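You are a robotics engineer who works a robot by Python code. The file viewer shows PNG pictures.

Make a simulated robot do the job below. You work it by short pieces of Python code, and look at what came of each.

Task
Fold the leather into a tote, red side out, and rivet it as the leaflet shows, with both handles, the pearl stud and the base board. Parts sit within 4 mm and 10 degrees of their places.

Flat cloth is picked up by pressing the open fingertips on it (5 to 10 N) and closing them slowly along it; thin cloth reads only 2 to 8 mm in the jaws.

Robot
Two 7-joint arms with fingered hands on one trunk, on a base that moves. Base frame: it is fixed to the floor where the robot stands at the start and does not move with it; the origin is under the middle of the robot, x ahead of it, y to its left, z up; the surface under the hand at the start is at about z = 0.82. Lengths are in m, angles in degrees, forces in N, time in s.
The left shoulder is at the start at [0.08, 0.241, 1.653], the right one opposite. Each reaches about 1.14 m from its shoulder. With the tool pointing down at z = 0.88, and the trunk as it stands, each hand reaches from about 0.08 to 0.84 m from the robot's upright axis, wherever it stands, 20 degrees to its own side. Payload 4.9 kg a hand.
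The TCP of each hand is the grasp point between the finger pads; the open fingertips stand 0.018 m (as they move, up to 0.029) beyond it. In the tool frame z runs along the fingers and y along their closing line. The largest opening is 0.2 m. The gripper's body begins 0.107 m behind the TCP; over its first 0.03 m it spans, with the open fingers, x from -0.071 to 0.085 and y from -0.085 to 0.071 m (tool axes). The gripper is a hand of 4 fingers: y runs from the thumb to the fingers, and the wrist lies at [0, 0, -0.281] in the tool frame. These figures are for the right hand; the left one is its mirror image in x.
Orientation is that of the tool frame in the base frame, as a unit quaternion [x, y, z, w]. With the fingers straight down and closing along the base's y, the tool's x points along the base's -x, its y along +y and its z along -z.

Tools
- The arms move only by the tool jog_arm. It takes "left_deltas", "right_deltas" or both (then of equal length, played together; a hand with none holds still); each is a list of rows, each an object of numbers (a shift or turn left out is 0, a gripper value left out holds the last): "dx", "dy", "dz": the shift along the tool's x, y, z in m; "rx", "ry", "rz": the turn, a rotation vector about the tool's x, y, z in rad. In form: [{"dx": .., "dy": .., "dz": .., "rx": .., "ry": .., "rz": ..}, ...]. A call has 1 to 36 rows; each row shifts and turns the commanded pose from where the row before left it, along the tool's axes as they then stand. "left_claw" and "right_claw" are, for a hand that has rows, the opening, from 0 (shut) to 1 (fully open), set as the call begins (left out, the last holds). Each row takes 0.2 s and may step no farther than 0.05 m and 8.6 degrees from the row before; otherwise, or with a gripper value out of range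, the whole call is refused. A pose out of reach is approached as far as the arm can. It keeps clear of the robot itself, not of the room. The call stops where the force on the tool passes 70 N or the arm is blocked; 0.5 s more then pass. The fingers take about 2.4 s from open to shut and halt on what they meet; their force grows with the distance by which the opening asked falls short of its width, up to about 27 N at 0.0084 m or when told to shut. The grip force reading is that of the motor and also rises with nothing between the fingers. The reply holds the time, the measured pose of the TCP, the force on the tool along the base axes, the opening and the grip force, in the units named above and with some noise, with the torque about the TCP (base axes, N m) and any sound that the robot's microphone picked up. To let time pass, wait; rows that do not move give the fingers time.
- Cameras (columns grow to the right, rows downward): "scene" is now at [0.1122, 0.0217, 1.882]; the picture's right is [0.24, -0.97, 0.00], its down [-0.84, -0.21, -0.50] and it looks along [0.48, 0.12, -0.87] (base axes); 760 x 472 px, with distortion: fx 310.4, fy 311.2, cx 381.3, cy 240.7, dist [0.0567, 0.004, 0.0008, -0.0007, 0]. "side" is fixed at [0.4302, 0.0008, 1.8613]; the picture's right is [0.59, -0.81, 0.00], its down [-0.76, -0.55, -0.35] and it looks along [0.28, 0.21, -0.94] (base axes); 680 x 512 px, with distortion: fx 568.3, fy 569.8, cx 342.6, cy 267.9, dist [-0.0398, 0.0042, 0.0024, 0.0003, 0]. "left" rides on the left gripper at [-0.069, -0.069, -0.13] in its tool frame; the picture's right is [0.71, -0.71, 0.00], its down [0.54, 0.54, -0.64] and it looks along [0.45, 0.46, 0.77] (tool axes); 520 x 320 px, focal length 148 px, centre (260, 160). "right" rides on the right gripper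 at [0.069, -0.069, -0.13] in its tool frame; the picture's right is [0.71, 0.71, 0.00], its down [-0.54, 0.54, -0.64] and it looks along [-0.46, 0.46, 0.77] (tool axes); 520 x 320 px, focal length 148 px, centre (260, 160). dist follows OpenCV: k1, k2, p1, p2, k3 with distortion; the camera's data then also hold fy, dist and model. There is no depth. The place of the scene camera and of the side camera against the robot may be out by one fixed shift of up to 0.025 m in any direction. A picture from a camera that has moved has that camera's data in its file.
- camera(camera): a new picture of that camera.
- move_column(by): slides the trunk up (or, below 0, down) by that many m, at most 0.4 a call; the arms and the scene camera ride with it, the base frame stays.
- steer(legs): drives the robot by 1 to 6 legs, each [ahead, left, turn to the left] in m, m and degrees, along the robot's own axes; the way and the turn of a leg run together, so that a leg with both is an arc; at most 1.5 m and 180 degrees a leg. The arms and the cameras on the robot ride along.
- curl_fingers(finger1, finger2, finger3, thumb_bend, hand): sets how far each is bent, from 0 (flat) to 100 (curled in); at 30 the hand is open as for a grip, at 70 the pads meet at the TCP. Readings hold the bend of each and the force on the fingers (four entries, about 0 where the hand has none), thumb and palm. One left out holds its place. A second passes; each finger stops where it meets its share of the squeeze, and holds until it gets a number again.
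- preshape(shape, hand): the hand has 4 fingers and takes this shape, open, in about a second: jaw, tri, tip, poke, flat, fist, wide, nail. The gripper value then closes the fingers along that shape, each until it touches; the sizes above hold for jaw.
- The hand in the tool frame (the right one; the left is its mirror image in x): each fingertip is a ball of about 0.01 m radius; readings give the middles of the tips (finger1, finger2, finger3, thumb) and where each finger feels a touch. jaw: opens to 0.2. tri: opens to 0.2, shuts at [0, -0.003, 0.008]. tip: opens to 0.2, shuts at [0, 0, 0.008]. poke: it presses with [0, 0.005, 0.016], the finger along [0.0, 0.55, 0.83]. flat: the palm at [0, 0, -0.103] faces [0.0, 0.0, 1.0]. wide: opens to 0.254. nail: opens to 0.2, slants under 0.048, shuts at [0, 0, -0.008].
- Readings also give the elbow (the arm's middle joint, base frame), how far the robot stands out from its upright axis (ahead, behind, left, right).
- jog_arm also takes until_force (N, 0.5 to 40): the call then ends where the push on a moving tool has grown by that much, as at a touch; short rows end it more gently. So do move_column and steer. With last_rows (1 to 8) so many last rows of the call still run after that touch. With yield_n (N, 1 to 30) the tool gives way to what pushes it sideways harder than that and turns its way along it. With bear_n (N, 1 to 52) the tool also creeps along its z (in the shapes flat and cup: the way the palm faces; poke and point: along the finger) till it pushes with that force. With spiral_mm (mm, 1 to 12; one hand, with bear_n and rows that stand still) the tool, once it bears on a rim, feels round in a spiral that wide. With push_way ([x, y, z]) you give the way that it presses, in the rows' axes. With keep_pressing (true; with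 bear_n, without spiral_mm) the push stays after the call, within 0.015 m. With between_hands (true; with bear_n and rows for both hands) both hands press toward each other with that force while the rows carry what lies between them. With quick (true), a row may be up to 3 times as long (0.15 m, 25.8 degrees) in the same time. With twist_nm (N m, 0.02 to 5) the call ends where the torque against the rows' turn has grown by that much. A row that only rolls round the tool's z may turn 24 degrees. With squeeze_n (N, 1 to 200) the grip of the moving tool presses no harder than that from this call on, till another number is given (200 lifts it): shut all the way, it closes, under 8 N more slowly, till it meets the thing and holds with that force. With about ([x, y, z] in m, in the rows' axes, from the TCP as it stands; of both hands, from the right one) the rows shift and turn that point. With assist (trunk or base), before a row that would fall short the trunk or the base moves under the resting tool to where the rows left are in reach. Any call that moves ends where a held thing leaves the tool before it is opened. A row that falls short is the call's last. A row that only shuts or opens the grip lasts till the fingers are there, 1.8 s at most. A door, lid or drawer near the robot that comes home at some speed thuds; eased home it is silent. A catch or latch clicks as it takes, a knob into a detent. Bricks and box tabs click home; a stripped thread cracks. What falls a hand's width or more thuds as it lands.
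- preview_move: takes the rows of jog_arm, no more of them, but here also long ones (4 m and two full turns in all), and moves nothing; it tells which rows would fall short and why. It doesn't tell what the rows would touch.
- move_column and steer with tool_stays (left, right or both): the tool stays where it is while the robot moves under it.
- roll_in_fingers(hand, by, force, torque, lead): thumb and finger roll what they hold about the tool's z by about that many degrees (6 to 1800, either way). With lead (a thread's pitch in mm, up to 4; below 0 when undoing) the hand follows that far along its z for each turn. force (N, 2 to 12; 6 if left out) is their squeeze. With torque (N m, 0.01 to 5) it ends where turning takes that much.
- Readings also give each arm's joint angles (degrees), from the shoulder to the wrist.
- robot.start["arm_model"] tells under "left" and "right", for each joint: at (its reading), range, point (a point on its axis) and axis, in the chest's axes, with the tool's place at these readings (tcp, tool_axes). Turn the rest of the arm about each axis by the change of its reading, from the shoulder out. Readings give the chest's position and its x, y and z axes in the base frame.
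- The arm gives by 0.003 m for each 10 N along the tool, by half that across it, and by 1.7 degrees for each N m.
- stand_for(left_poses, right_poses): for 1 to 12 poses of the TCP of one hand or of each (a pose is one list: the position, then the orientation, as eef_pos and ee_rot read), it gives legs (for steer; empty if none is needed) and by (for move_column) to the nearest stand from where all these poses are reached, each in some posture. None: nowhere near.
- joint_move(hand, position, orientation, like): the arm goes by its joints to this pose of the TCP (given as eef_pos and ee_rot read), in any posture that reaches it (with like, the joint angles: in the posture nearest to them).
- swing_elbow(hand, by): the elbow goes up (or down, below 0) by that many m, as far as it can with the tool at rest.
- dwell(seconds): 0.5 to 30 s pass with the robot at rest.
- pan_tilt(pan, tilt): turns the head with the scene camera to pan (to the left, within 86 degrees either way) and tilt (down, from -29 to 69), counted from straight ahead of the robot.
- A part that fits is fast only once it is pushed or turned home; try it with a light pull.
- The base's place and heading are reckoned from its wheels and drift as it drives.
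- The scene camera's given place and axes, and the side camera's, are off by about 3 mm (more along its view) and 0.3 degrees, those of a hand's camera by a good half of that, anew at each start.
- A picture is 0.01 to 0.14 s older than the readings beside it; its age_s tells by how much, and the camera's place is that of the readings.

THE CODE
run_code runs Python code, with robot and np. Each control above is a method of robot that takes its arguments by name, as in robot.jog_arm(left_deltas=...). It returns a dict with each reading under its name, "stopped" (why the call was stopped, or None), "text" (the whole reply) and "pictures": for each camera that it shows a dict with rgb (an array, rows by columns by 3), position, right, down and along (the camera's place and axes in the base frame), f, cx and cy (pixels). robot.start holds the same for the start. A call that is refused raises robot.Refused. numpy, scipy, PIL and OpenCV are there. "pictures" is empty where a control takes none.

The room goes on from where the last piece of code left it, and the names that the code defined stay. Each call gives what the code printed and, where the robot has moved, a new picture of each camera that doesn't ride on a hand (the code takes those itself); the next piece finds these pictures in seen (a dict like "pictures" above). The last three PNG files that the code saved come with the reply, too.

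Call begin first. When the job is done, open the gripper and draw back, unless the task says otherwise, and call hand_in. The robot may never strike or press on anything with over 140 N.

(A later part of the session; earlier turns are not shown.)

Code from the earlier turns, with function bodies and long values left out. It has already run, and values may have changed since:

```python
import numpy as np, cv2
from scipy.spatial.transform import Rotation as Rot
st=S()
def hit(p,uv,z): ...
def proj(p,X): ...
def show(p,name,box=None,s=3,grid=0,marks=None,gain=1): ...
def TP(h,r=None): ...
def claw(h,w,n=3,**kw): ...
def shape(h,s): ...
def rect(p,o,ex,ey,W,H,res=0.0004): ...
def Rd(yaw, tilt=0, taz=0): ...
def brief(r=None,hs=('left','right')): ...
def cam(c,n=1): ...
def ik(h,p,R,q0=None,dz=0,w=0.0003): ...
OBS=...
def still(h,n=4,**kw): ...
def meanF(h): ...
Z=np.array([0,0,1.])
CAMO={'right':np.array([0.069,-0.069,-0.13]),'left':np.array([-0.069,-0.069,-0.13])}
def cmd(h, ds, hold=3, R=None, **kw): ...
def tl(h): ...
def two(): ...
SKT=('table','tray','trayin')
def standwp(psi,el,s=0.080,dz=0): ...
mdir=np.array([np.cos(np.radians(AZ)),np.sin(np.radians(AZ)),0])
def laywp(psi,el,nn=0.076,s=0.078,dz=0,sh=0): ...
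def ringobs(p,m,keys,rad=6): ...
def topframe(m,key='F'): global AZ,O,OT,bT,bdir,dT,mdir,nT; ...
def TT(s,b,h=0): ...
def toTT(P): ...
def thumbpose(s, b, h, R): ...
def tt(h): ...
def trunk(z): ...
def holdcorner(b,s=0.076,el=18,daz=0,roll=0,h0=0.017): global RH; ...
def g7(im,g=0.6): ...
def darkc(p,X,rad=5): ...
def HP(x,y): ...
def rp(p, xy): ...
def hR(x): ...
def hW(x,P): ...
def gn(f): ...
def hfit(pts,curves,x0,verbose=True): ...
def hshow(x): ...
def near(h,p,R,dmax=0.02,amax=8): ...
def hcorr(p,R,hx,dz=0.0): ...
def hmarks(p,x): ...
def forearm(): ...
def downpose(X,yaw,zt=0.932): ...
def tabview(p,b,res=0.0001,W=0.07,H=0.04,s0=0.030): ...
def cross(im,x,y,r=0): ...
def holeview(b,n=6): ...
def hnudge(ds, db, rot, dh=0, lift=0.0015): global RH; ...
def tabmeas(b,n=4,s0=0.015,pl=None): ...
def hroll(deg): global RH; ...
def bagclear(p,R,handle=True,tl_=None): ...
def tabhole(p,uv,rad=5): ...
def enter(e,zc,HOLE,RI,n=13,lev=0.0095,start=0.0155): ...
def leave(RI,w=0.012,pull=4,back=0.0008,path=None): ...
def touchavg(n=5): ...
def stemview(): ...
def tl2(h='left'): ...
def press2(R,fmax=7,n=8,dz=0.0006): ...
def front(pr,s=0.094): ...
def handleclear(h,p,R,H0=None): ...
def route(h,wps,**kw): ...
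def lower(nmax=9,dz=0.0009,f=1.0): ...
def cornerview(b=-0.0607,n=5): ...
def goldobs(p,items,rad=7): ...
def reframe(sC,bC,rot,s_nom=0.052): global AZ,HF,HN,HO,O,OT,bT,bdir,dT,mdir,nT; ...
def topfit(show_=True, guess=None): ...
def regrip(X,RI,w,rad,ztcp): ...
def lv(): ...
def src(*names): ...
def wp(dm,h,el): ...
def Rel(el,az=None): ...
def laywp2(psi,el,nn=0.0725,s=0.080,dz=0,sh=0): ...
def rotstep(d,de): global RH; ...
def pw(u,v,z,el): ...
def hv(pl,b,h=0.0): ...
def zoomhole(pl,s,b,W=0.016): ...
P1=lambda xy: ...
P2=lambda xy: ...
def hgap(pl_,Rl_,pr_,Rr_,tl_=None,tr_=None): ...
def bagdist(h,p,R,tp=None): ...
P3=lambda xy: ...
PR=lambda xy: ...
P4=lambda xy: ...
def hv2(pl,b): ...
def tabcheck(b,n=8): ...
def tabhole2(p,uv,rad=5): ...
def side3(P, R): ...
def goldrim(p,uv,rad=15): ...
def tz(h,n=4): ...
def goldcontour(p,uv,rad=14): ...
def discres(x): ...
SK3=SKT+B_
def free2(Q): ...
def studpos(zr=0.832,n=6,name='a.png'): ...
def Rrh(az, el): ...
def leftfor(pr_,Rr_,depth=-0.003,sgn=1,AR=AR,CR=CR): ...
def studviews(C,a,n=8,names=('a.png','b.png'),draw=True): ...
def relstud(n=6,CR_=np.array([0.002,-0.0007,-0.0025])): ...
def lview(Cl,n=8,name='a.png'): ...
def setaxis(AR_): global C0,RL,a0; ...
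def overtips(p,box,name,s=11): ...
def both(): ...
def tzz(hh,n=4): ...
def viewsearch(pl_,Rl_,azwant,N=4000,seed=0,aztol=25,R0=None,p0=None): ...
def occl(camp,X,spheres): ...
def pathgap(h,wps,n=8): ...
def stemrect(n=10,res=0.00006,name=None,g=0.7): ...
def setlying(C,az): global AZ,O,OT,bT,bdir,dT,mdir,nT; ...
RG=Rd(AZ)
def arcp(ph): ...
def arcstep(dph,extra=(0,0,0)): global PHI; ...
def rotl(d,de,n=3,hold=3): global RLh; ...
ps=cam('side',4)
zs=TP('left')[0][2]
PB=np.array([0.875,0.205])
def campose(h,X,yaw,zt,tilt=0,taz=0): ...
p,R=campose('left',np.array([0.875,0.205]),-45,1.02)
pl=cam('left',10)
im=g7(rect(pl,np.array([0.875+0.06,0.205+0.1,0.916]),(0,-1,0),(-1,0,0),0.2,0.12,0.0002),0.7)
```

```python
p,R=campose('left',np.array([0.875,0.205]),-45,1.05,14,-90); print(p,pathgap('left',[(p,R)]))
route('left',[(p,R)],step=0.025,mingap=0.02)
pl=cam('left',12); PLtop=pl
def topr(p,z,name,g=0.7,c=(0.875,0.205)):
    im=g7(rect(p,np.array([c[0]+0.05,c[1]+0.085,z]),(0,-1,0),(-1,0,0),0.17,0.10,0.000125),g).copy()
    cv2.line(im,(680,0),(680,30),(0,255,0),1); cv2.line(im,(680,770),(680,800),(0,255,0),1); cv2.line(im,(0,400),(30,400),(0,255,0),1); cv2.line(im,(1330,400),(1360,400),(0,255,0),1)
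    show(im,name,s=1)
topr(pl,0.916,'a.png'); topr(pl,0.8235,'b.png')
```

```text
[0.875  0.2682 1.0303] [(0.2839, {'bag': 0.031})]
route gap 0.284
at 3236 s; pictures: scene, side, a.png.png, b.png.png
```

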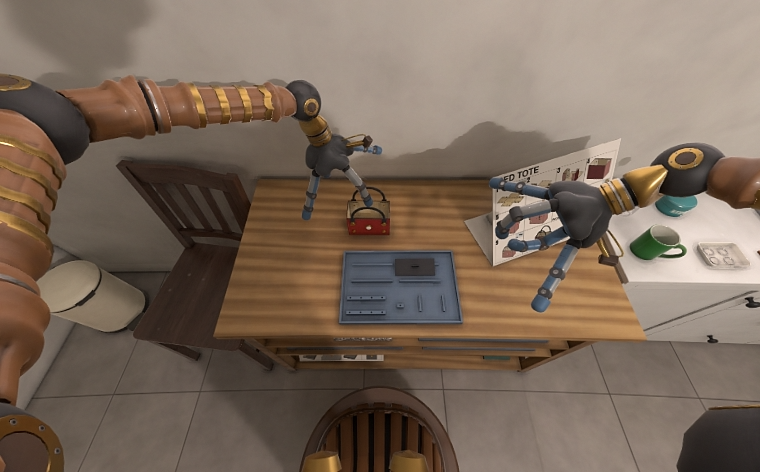

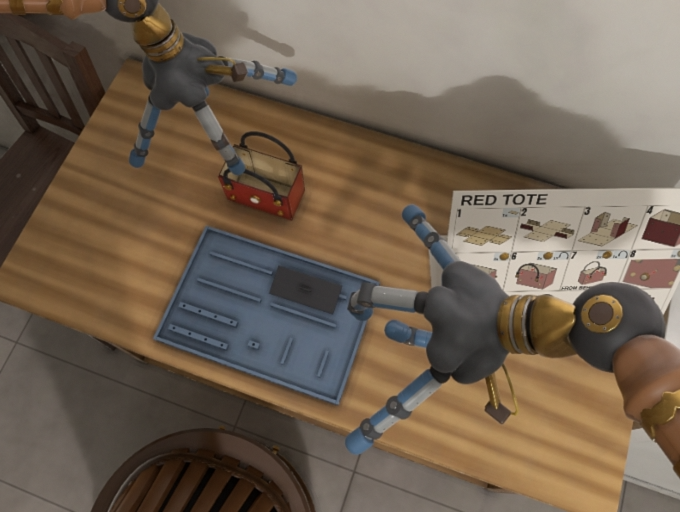

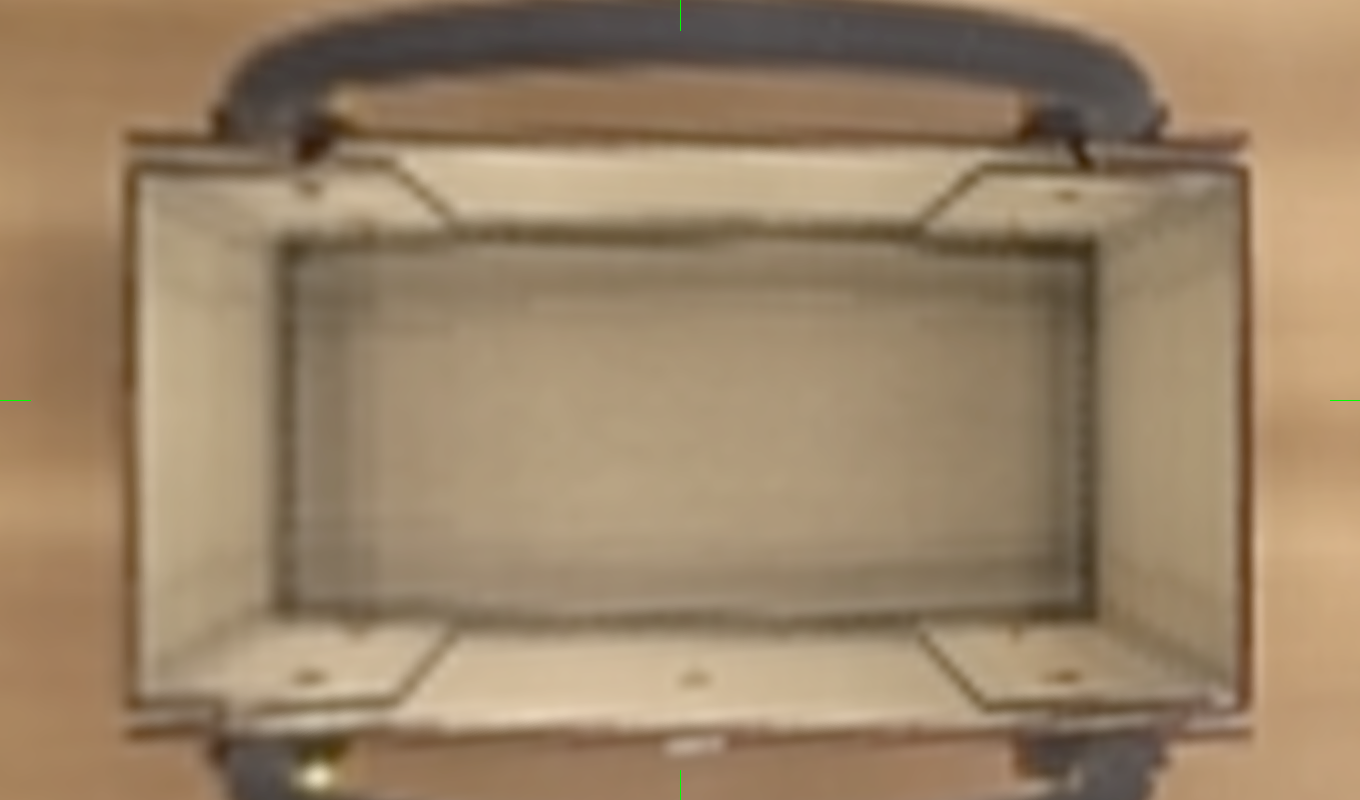

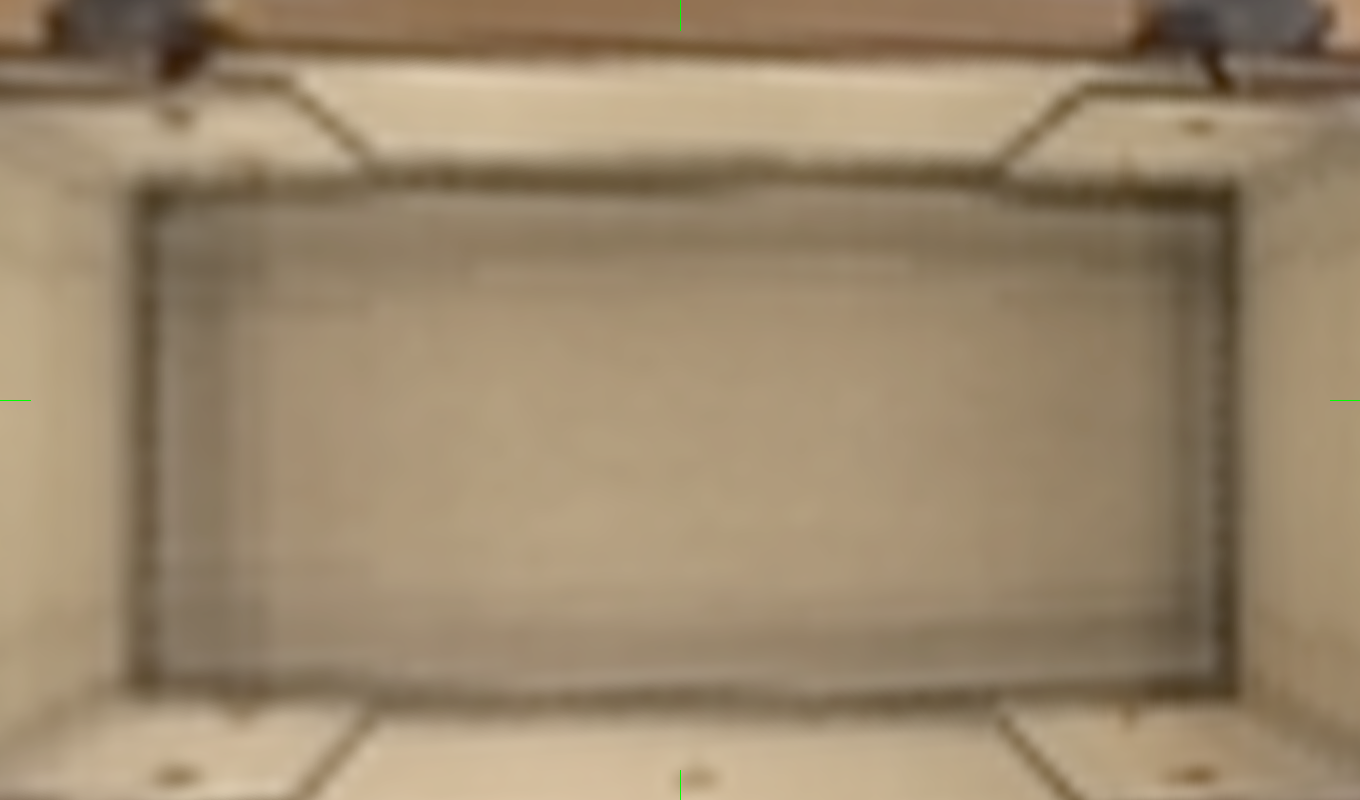

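```python
BC=np.array([0.8703,0.204]); OBS['bag']=((0.8703,0.204,0.90),Rot.identity(),(0.046,0.074,0.083))
W=[(np.array([0.80,0.45,1.08]),Rd(-50)),(np.array([0.66,0.56,1.05]),Rd(-60,10,0))]; print(pathgap('left',W))
route('left',W,step=0.035,mingap=0.02)
BD=np.array([0.706,0.052,0.84])
W=[(np.array([0.66,-0.02,1.12]),Rrh(3,62)),(np.r_[BD[:2],1.0],Rd(0))]; print(pathgap('right',W))
route('right',W,step=0.03,ang=6,mingap=0.02); brief(hs='right')
shape('right','tip'); claw('right',0.10,n=3,squeeze_n=200)
pr=cam('right',8); show(pr,'a.png',None,2)
```

```text
[(0.302, {}), (0.4217, {})]
route gap 0.306
[(0.3983, {}), (0.2836, {})]
route gap 0.284
t=3242.3 stopped=None
 right p=[0.7066 0.0498 1.0014] z=[ 0.002 -0.002 -1.   ] y=[ 0.     1.    -0.002] F=[-0.1  0.2 -0.2] w=0.0403 gf=0.0 ff=[0.0, 0.0, 0.1, 0.0, 0.0, 0.0] J=[  29   98 -129  112   82  -51   -7]
at 3246 s; pictures: scene, side, a.png.png
```

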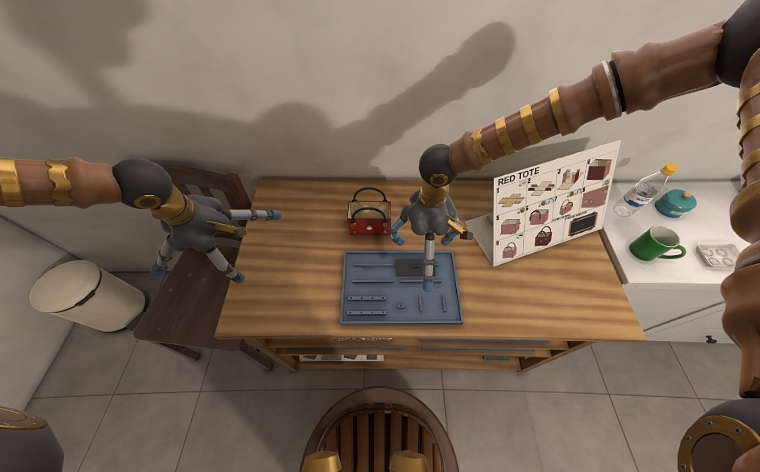

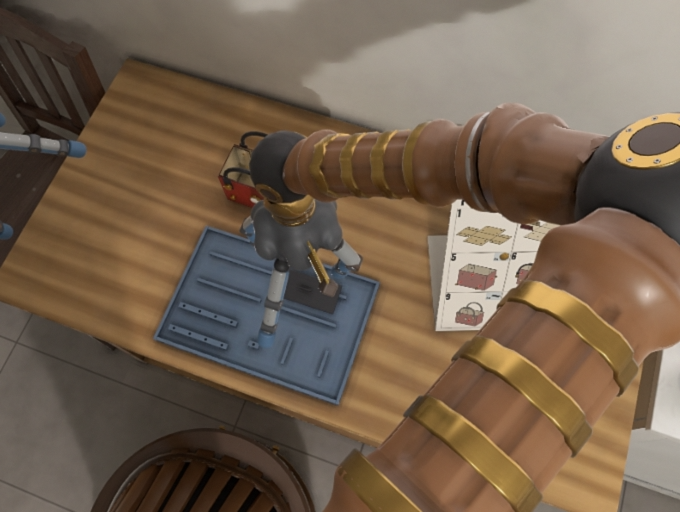

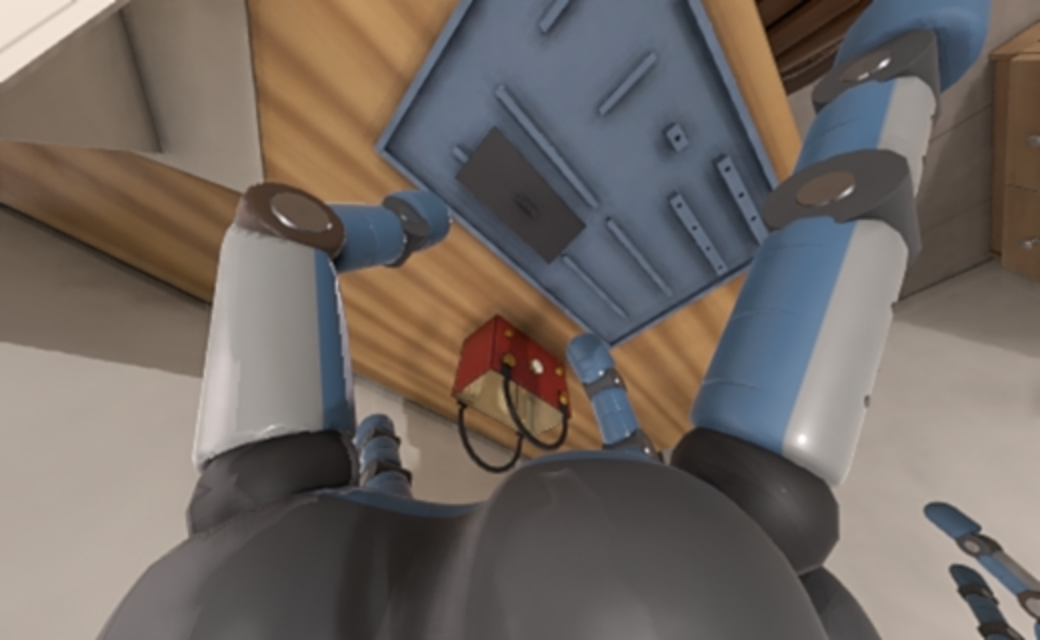

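```python
VB=[]
for yaw,dp in ((0,(0,0,0)),(75,(0,0,0))):
    R=Rd(yaw); p=np.r_[BD[:2],0.885]+dp; print(pathgap('right',[(p+Z*0.02,R),(p,R)]))
    route('right',[(p+Z*0.02,R),(p,R)],step=0.025,mingap=0.02); pr=cam('right',12); VB.append(pr)
def bview(p,name,z=0.84):
    im=g7(rect(p,np.array([BD[0]+0.05,BD[1]+0.085,z]),(0,-1,0),(-1,0,0),0.17,0.10,0.000125),0.55).copy(); show(im,name,s=1)
bview(VB[0],'a.png'); bview(VB[1],'b.png'); print(VB[0]['position'],VB[1]['position'])
```

```text
[(0.2821, {'trayin': 0.039}), (0.3012, {'tray': 0.031, 'trayin': 0.019, 'table': 0.047})]
route gap 0.282
[(0.2665, {'table': 0.049, 'tray': 0.033, 'trayin': 0.021, 'bag': -0.008}), (0.2676, {'tray': 0.03, 'trayin': 0.018, 'table': 0.046})]
route gap 0.266
[ 0.6373 -0.0155  1.0153] [ 0.7526 -0.0321  1.0121]
at 3250 s; pictures: scene, side, a.png.png, b.png.png
```

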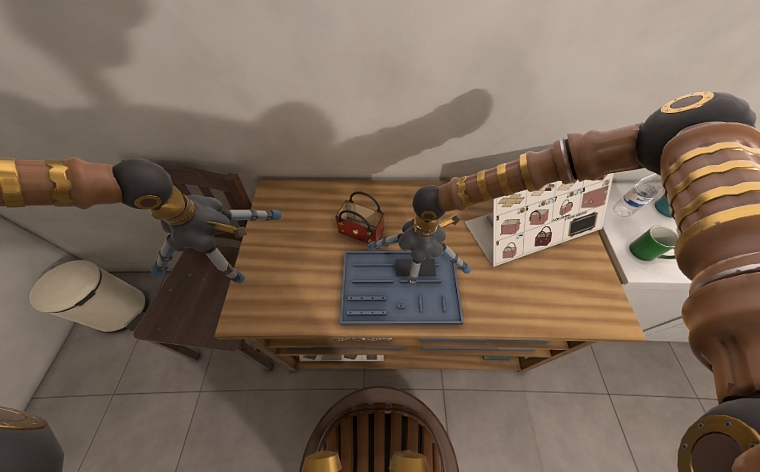

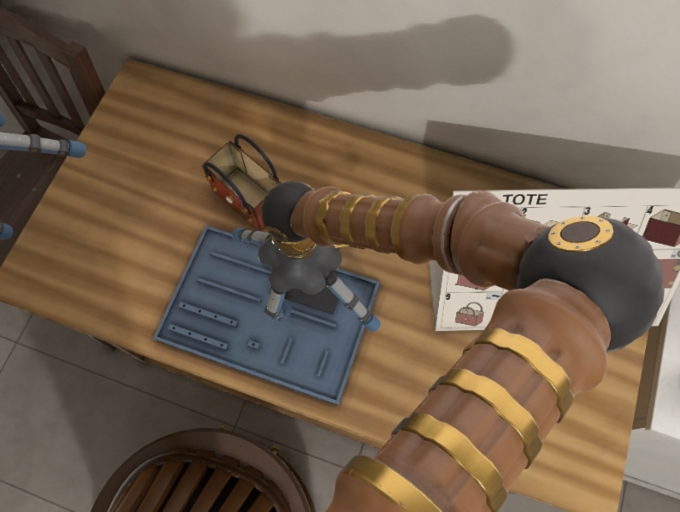

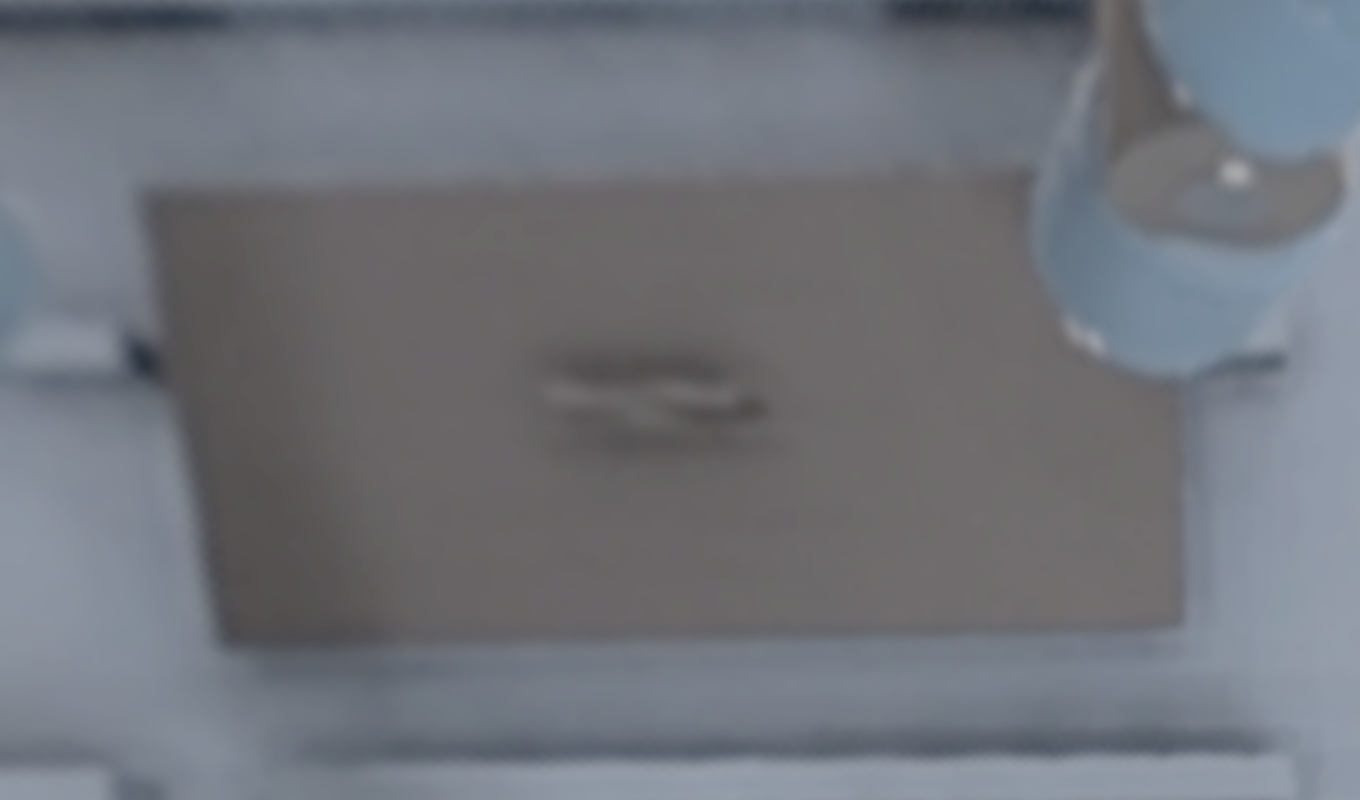

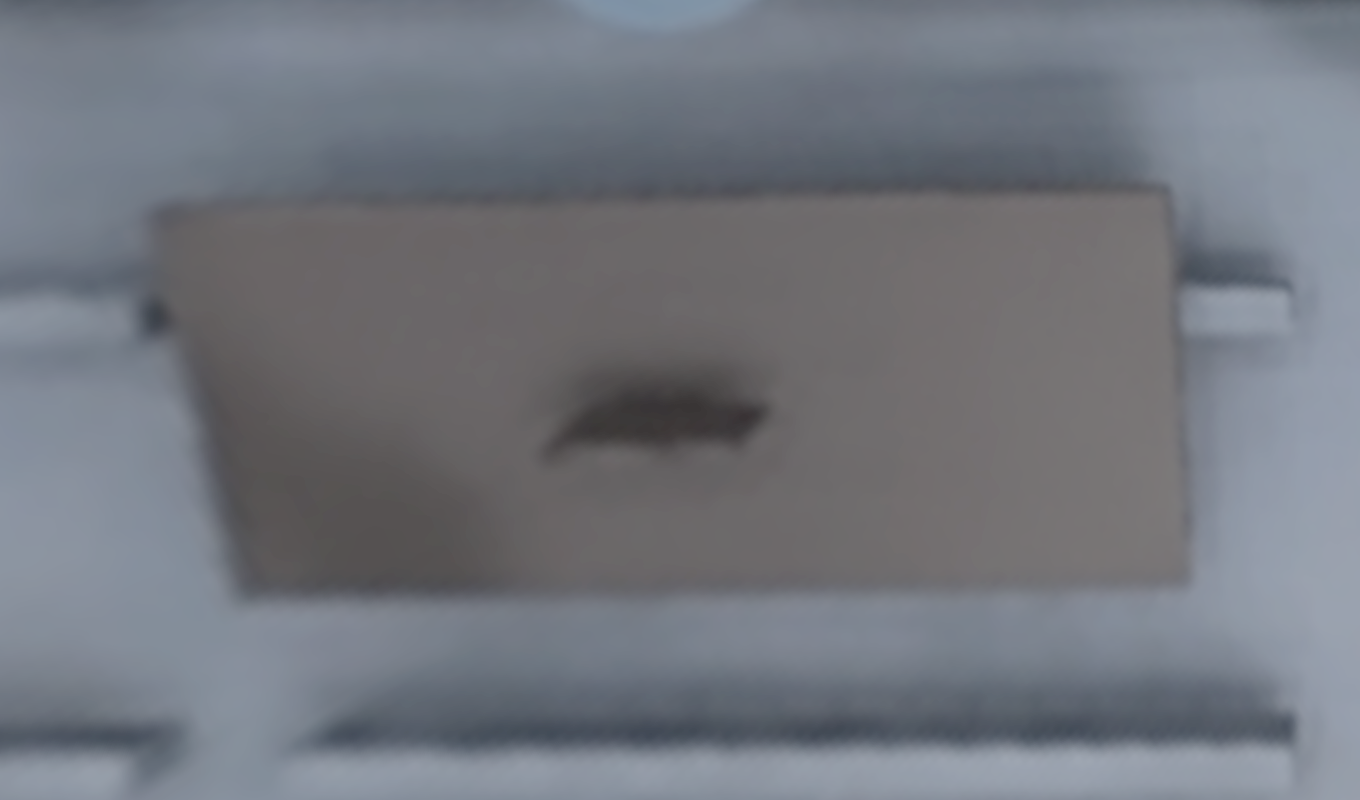

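```python
def sroute(h,W,minc=0.01,ignore=(),**kw):
    g=pathgap(h,W,n=14); print(g)
    for gap,c in g:
        assert gap>0.02, 'hands'
        for k,v in c.items():
            if k not in ignore: assert v>=minc,(k,v)
    return route(h,W,mingap=-1,**kw)
print(st.r['right_finger forces'])
p,R=TP('right'); cmd('right',[(0,0,0.025)]*6,R=Rd(75),skip=SK3); brief(hs='right')
route('right',[(np.array([0.70,0.0,1.05]),Rd(0))],step=0.03,mingap=0.02)
ps=cam('side',8); show(ps,'a.png',(180,115,330,255),6)
A_=hit(ps,np.array([[204,165.],[231,141],[281,190],[252,214]]),0.916); print(A_)
```

```text
[0.0, 0.1, 0.0, 0.0, 0.0, 0.1]
t=3252.0 stopped=None
 right p=[0.708  0.0518 1.0334] z=[-0.001  0.002 -1.   ] y=[-0.964  0.265  0.001] F=[-0.3  0.3 -0.4] w=0.0994 gf=0.0 ff=[0.0, 0.0, 0.1, 0.0, 0.0, 0.1] J=[  34   95 -120  114   82  -60  -84]
route gap 0.249
[[0.8465 0.3086 0.916 ]
 [0.9125 0.282  0.916 ]
 [0.8466 0.1511 0.916 ]
 [0.7828 0.1824 0.916 ]]
at 3255 s; pictures: scene, side, a.png.png
```

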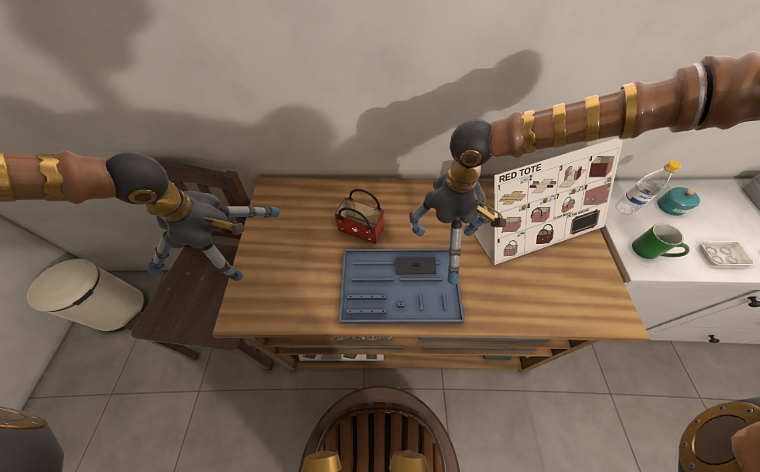

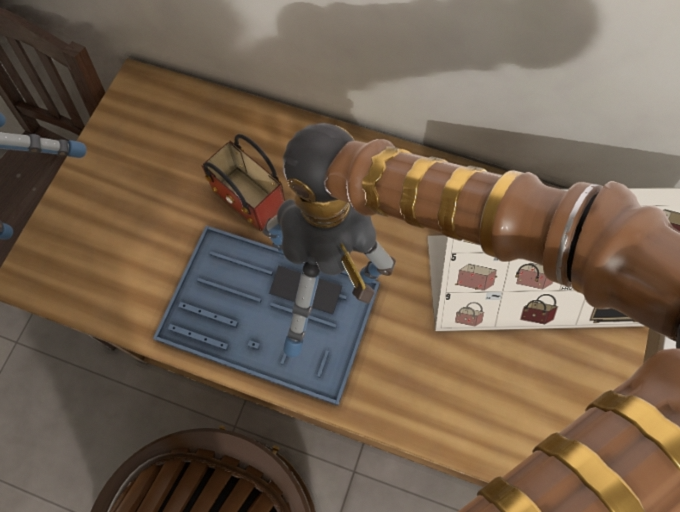

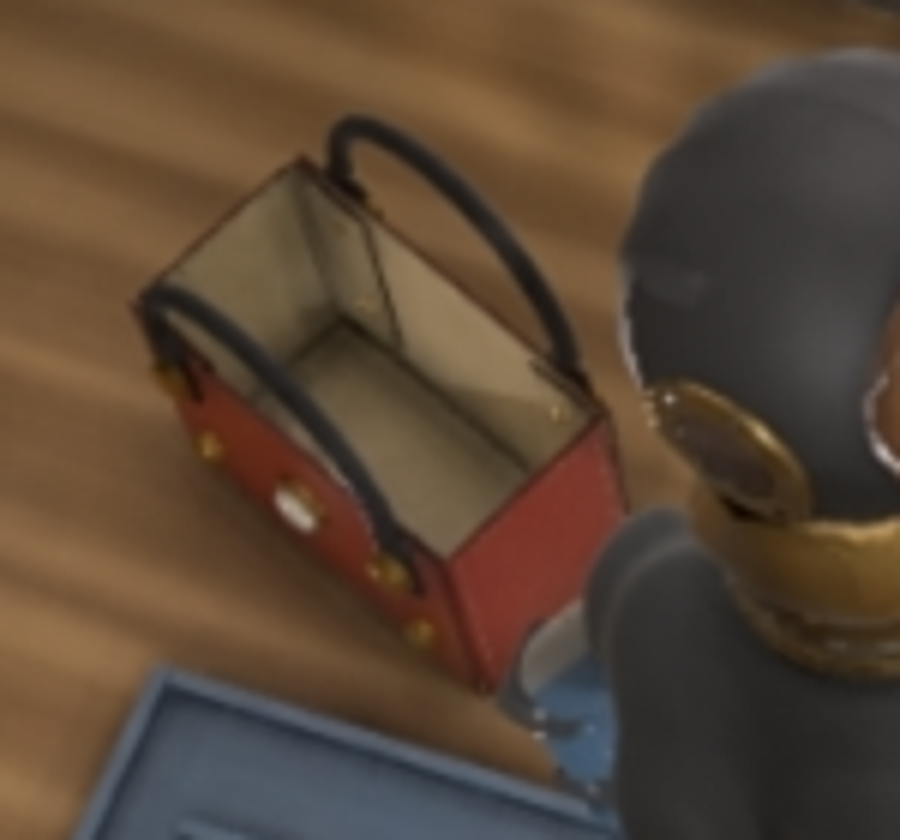

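```python
BC=np.array([0.847,0.231]); BY=-26.7
OBS['bag']=((BC[0],BC[1],0.90),Rot.from_euler('z',BY,degrees=True),(0.046,0.074,0.083))
def rp(xy): return np.array([BD[0]+0.05-xy[1]*0.000125,BD[1]+0.085-xy[0]*0.000125,0.84])
def tri2(a,b):
    A=[];B=[]
    for p,xy in zip(VB,(a,b)):
        d=rp(xy)-p['position']; d/=np.linalg.norm(d); M=np.eye(3)-np.outer(d,d); A.append(M); B.append(M@p['position'])
    X=np.linalg.lstsq(np.vstack(A),np.concatenate(B),rcond=None)[0]; return X.round(4),np.linalg.norm(np.vstack(A)@X-np.concatenate(B)).round(4)
for n,a,b in (('farL',(142,192),(152,210)),('nearL',(224,645),(240,598)),('nearR',(1182,628),(1188,582)),('tabTL',(545,395),(545,458)),('tabTR',(735,398),(745,447)),('tabBR',(767,412),(770,412))): print(n,tri2(a,b))
c=np.ravel(proj(VB[1],BD)).astype(int); show(g7(VB[1]['rgb'],0.5),'a.png',(c[0]-22,c[1]-18,c[0]+22,c[1]+18),22)
c=np.ravel(proj(VB[0],BD)).astype(int); show(g7(VB[0]['rgb'],0.5),'b.png',(c[0]-22,c[1]-18,c[0]+22,c[1]+18),22)
```

```text
farL (array([0.7302, 0.1163, 0.8429]), np.float64(0.0009))
nearL (array([0.6773, 0.1151, 0.8306]), np.float64(0.0006))
nearR (array([ 0.6796, -0.0105,  0.8309]), np.float64(0.0001))
tabTL (array([0.7022, 0.0631, 0.8509]), np.float64(0.0007))
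tabTR (array([0.7027, 0.0412, 0.8484]), np.float64(0.0014))
tabBR (array([0.7045, 0.041 , 0.8399]), np.float64(0.0002))
at 3255 s; pictures: a.png.png, b.png.png
```

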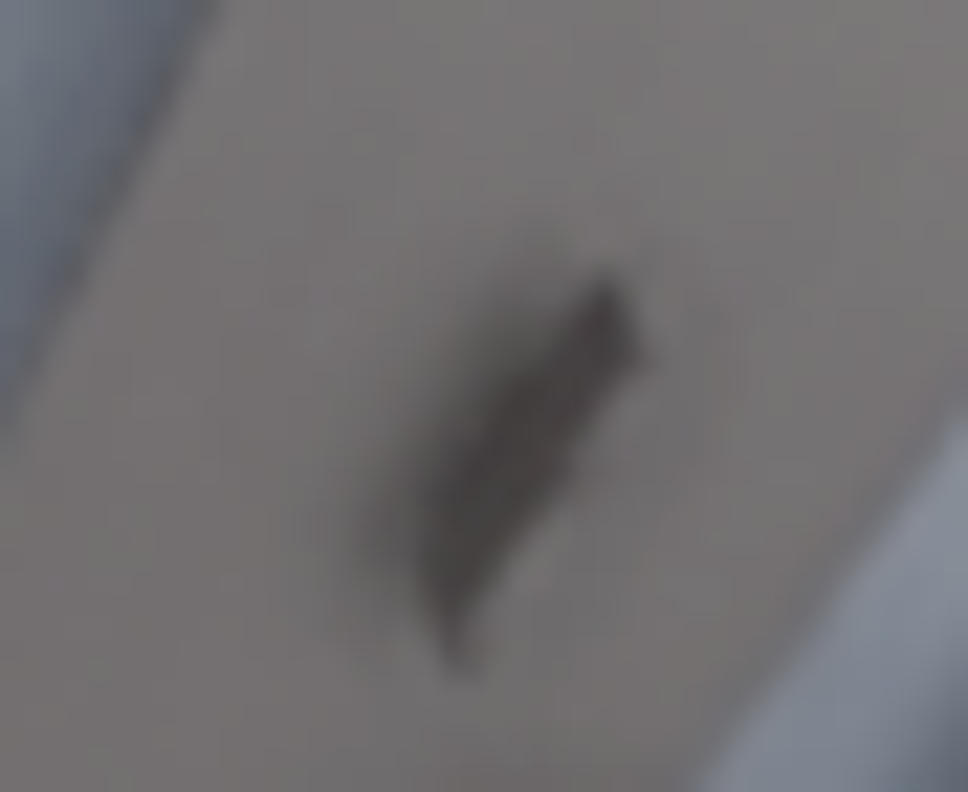

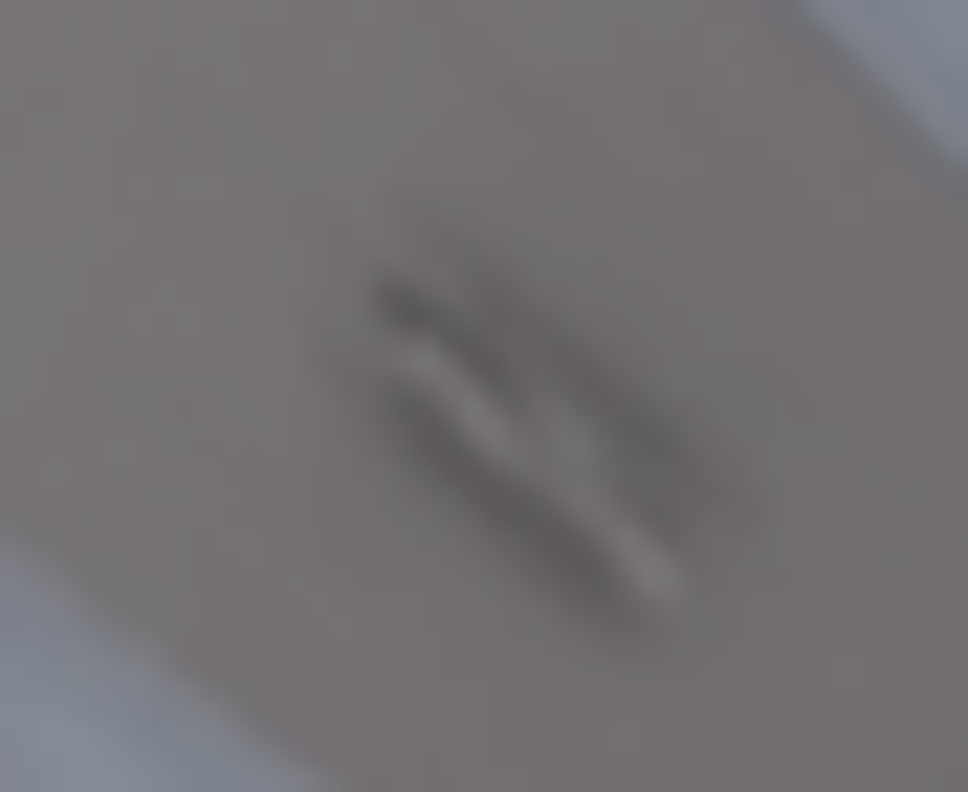

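```python
h='right'; RB=Rd(1.0); TB=np.array([0.7028,0.0522,0.8478])
claw(h,0.036,n=3,squeeze_n=200)
sroute(h,[(np.r_[TB[:2],0.95],RB),(np.r_[TB[:2],0.885],RB)],minc=0.012,step=0.02)
p=TP(h)[0]; cmd(h,[(TB[0]-p[0],TB[1]-p[1],-0.008),(0,0,-0.008)],R=RB,skip=SKT); tl2(h)
pr=cam('right',10)
def tabmarks(p,name):
    M=np.array([[0.7022,0.0631,0.8500],[0.7027,0.0412,0.8495],[0.7045,0.041,0.8375],[0.6773,0.1151,0.8306],[0.6796,-0.0105,0.8309],[0.7302,0.1163,0.8429]])
    im=cv2.resize(g7(p['rgb'],0.55)[90:200,200:320],None,fx=8,fy=8,interpolation=cv2.INTER_CUBIC)
    for q in proj(p,M): cv2.circle(im,(int((q[0]-200+0.5)*8),int((q[1]-90+0.5)*8)),3,(0,255,0),-1)
    show(im,name,s=1)
tabmarks(pr,'a.png'); print(tt(h).round(4))
```

```text
[(0.3054, {}), (0.3056, {'trayin': 0.018, 'tray': 0.03, 'table': 0.046})]
route gap 0.305
z 0.8687 [0.7024 0.0504] F [ 0.  -0.3 -0.2] [0.0, 0.1, 0.0, 0.1, 0.0, 0.1] w 0.0361
[[ 0.1465 -0.0008 -0.0125]
 [ 0.0006  0.0265  0.0081]
 [-0.146   0.0002 -0.0129]
 [-0.0004 -0.028   0.0079]]
at 3261 s; pictures: scene, side, a.png.png
```

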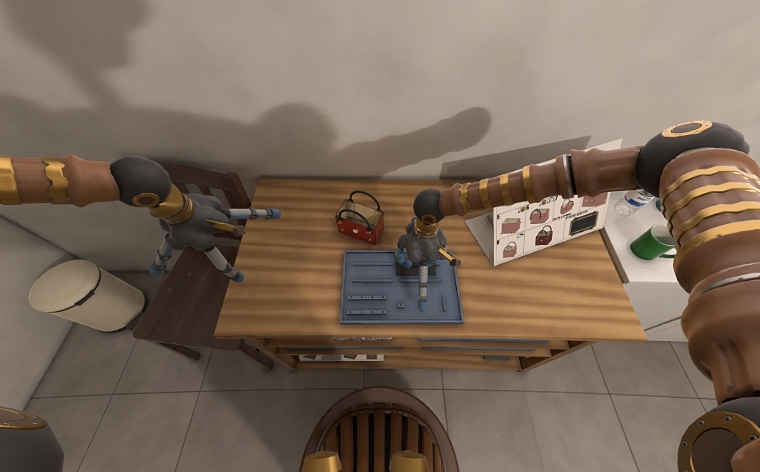

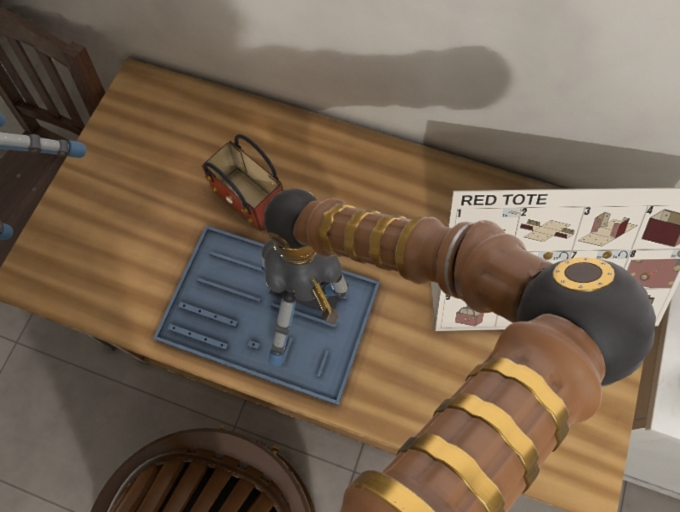

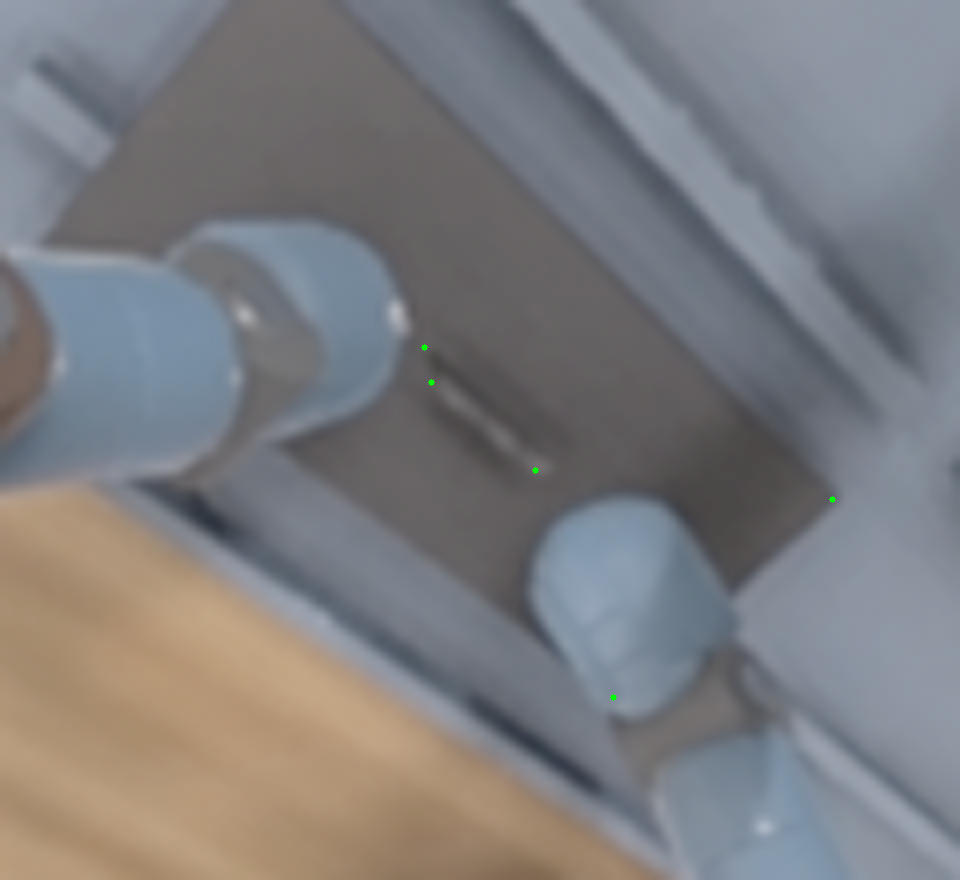

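```python
p=TP(h)[0]; cmd(h,[(0,0.001,-0.005),(0,0,-0.005)],R=RB,skip=SKT); tl2(h)
for i in range(9):
    cmd(h,[(0,0,-0.0008)],R=RB,hold=4,skip=SKT); tl2(h)
    if max(st.r['right_finger forces'])>0.4: break
print(st.r.get('right_touch'))
cmd(h,[(0,0,0.0009)],R=RB,hold=3,skip=SKT); tl2(h)
claw(h,0.008,n=8,squeeze_n=5,skip=SKT); tl2(h); print(st.r.get('right_touch'),tt(h).round(4))
pr=cam('right',8); tabmarks(pr,'a.png')
```

```text
z 0.8580 [0.7017 0.0504] F [-0.1 -0.2 -0.2] [0.0, 0.0, 0.0, 0.0, 0.0, 0.0] w 0.0361
z 0.8569 [0.7026 0.0517] F [-0.1  0.2 -0.3] [0.1, 0.1, 0.1, 0.1, 0.0, 0.1] w 0.0361
z 0.8564 [0.7026 0.0516] F [0.  0.3 0.5] [0.1, 0.1, 0.0, 0.0, 0.4, 0.0] w 0.0361
z 0.8568 [0.7033 0.0512] F [-0.6 -0.3  1.2] [0.0, 0.0, 0.0, 0.0, 1.4, 0.0] w 0.0357
[None, None, None, [-0.006, -0.0289, 0.0186]]
z 0.8572 [0.7034 0.051 ] F [-0.2 -0.2 -0.3] [0.0, 0.0, 0.0, 0.1, 0.0, 0.1] w 0.0357
z 0.8571 [0.7033 0.0511] F [ 0.  -0.   0.1] [0.0, 4.0, 0.0, 0.0, 4.0, 0.0] w 0.0209
[None, [0.0, 0.013, 0.0085], None, [-0.0009, -0.0117, 0.0095]] [[ 0.1211 -0.0001  0.0038]
 [ 0.      0.0197  0.0079]
 [-0.1298 -0.0005 -0.0005]
 [ 0.0002 -0.0192  0.0072]]
at 3268 s; pictures: scene, side, a.png.png
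```

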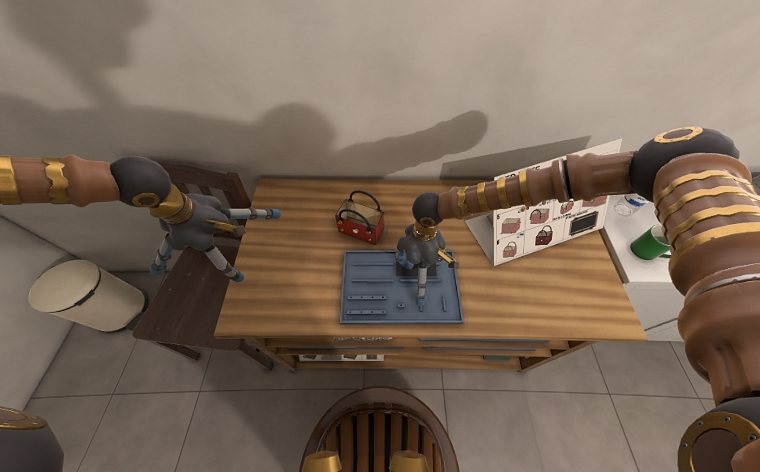

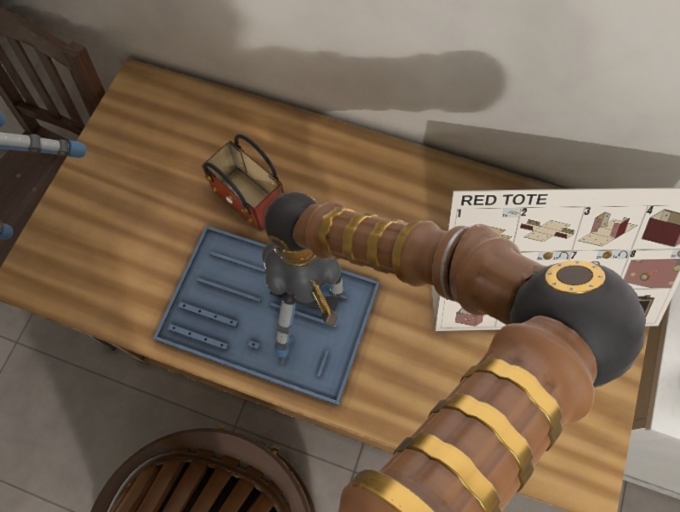

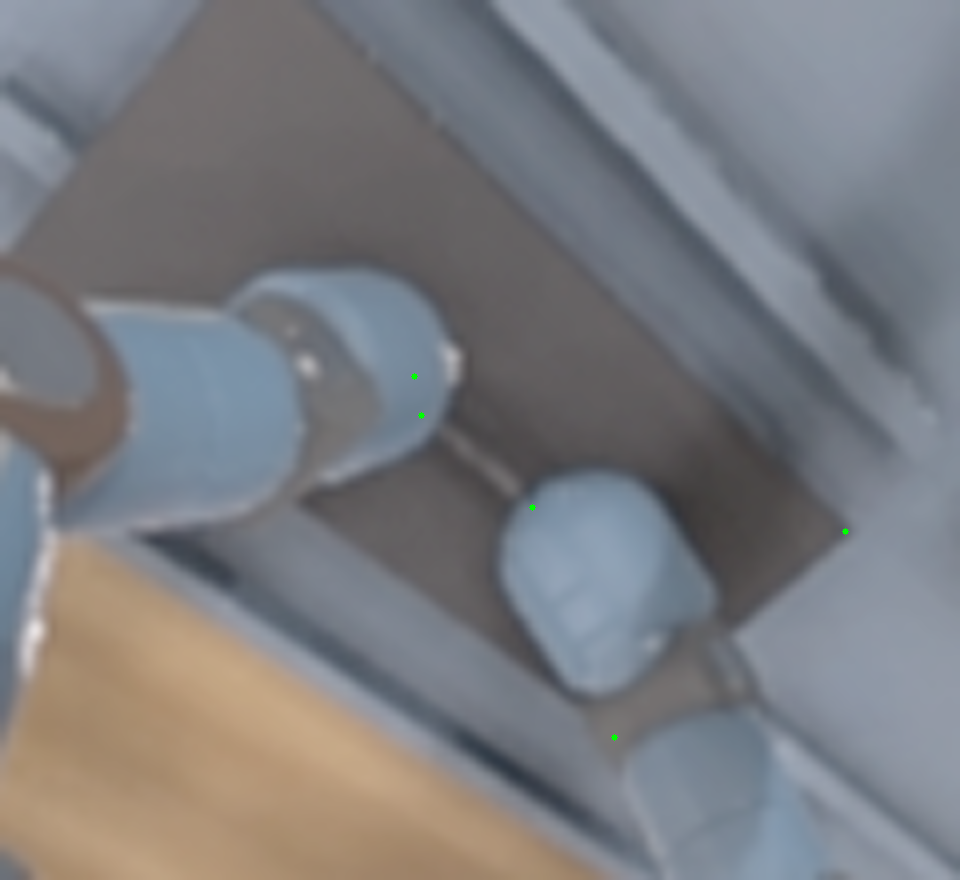

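```python
cmd(h,[(0,0,0.002)]*3,R=RB,skip=SKT); tl(h)
cmd(h,[(0,0,0.004)]*4,R=RB,skip=SKT); tl(h); print(tz(h,4)); still(h,10,skip=SKT); print(tz(h,4))
pr=cam('right',6); show(pr,'a.png',None,2)
PLV=np.array([0.925,0.025]); RY=Rd(BY)
print(pathgap(h,[(np.r_[0.80,0.03,0.89],Rd(-5)),(np.r_[PLV,0.89],Rd(-12)),(np.r_[PLV,0.87],RY),(np.r_[PLV,0.8425],RY)]))
print(pathgap(h,[(np.r_[0.80,0.03,0.89],Rd(-5)),(np.r_[PLV,0.89],Rd(0)),(np.r_[PLV,0.8425],Rd(0))]))
```

```text
z 0.8629 [0.7028 0.0521] F [-0.3  0.3 -0.6] ff 4.1 3.9 w 0.0209 touch [-0.0004, 0.0129, 0.0088] [-0.0001, -0.0109, 0.0091]
z 0.8789 [0.7026 0.0515] F [-0.2 -0.2 -0.2] ff 4.1 3.9 w 0.0209 touch [0.0005, 0.0127, 0.0093] [-0.0001, -0.0105, 0.0088]
[-0.0002  0.0128  0.009  -0.0002 -0.0112  0.009 ]
[ 0.0001  0.0127  0.0089  0.     -0.0109  0.009 ]
[(0.316, {'table': 0.042, 'tray': 0.026, 'trayin': 0.014}), (0.3431, {'tray': 0.04, 'trayin': 0.028, 'bag': 0.046, 'wall': 0.041}), (0.3886, {'wall': 0.042, 'table': 0.032, 'tray': 0.046}), (0.3913, {'table': 0.004, 'tray': 0.037})]
[(0.316, {'table': 0.042, 'tray': 0.026, 'trayin': 0.014}), (0.3428, {'tray': 0.04, 'trayin': 0.028, 'bag': 0.046, 'wall': 0.038}), (0.3843, {'wall': 0.038, 'table': 0.004, 'tray': 0.025})]
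at 3276 s; pictures: scene, side, a.png.png
```

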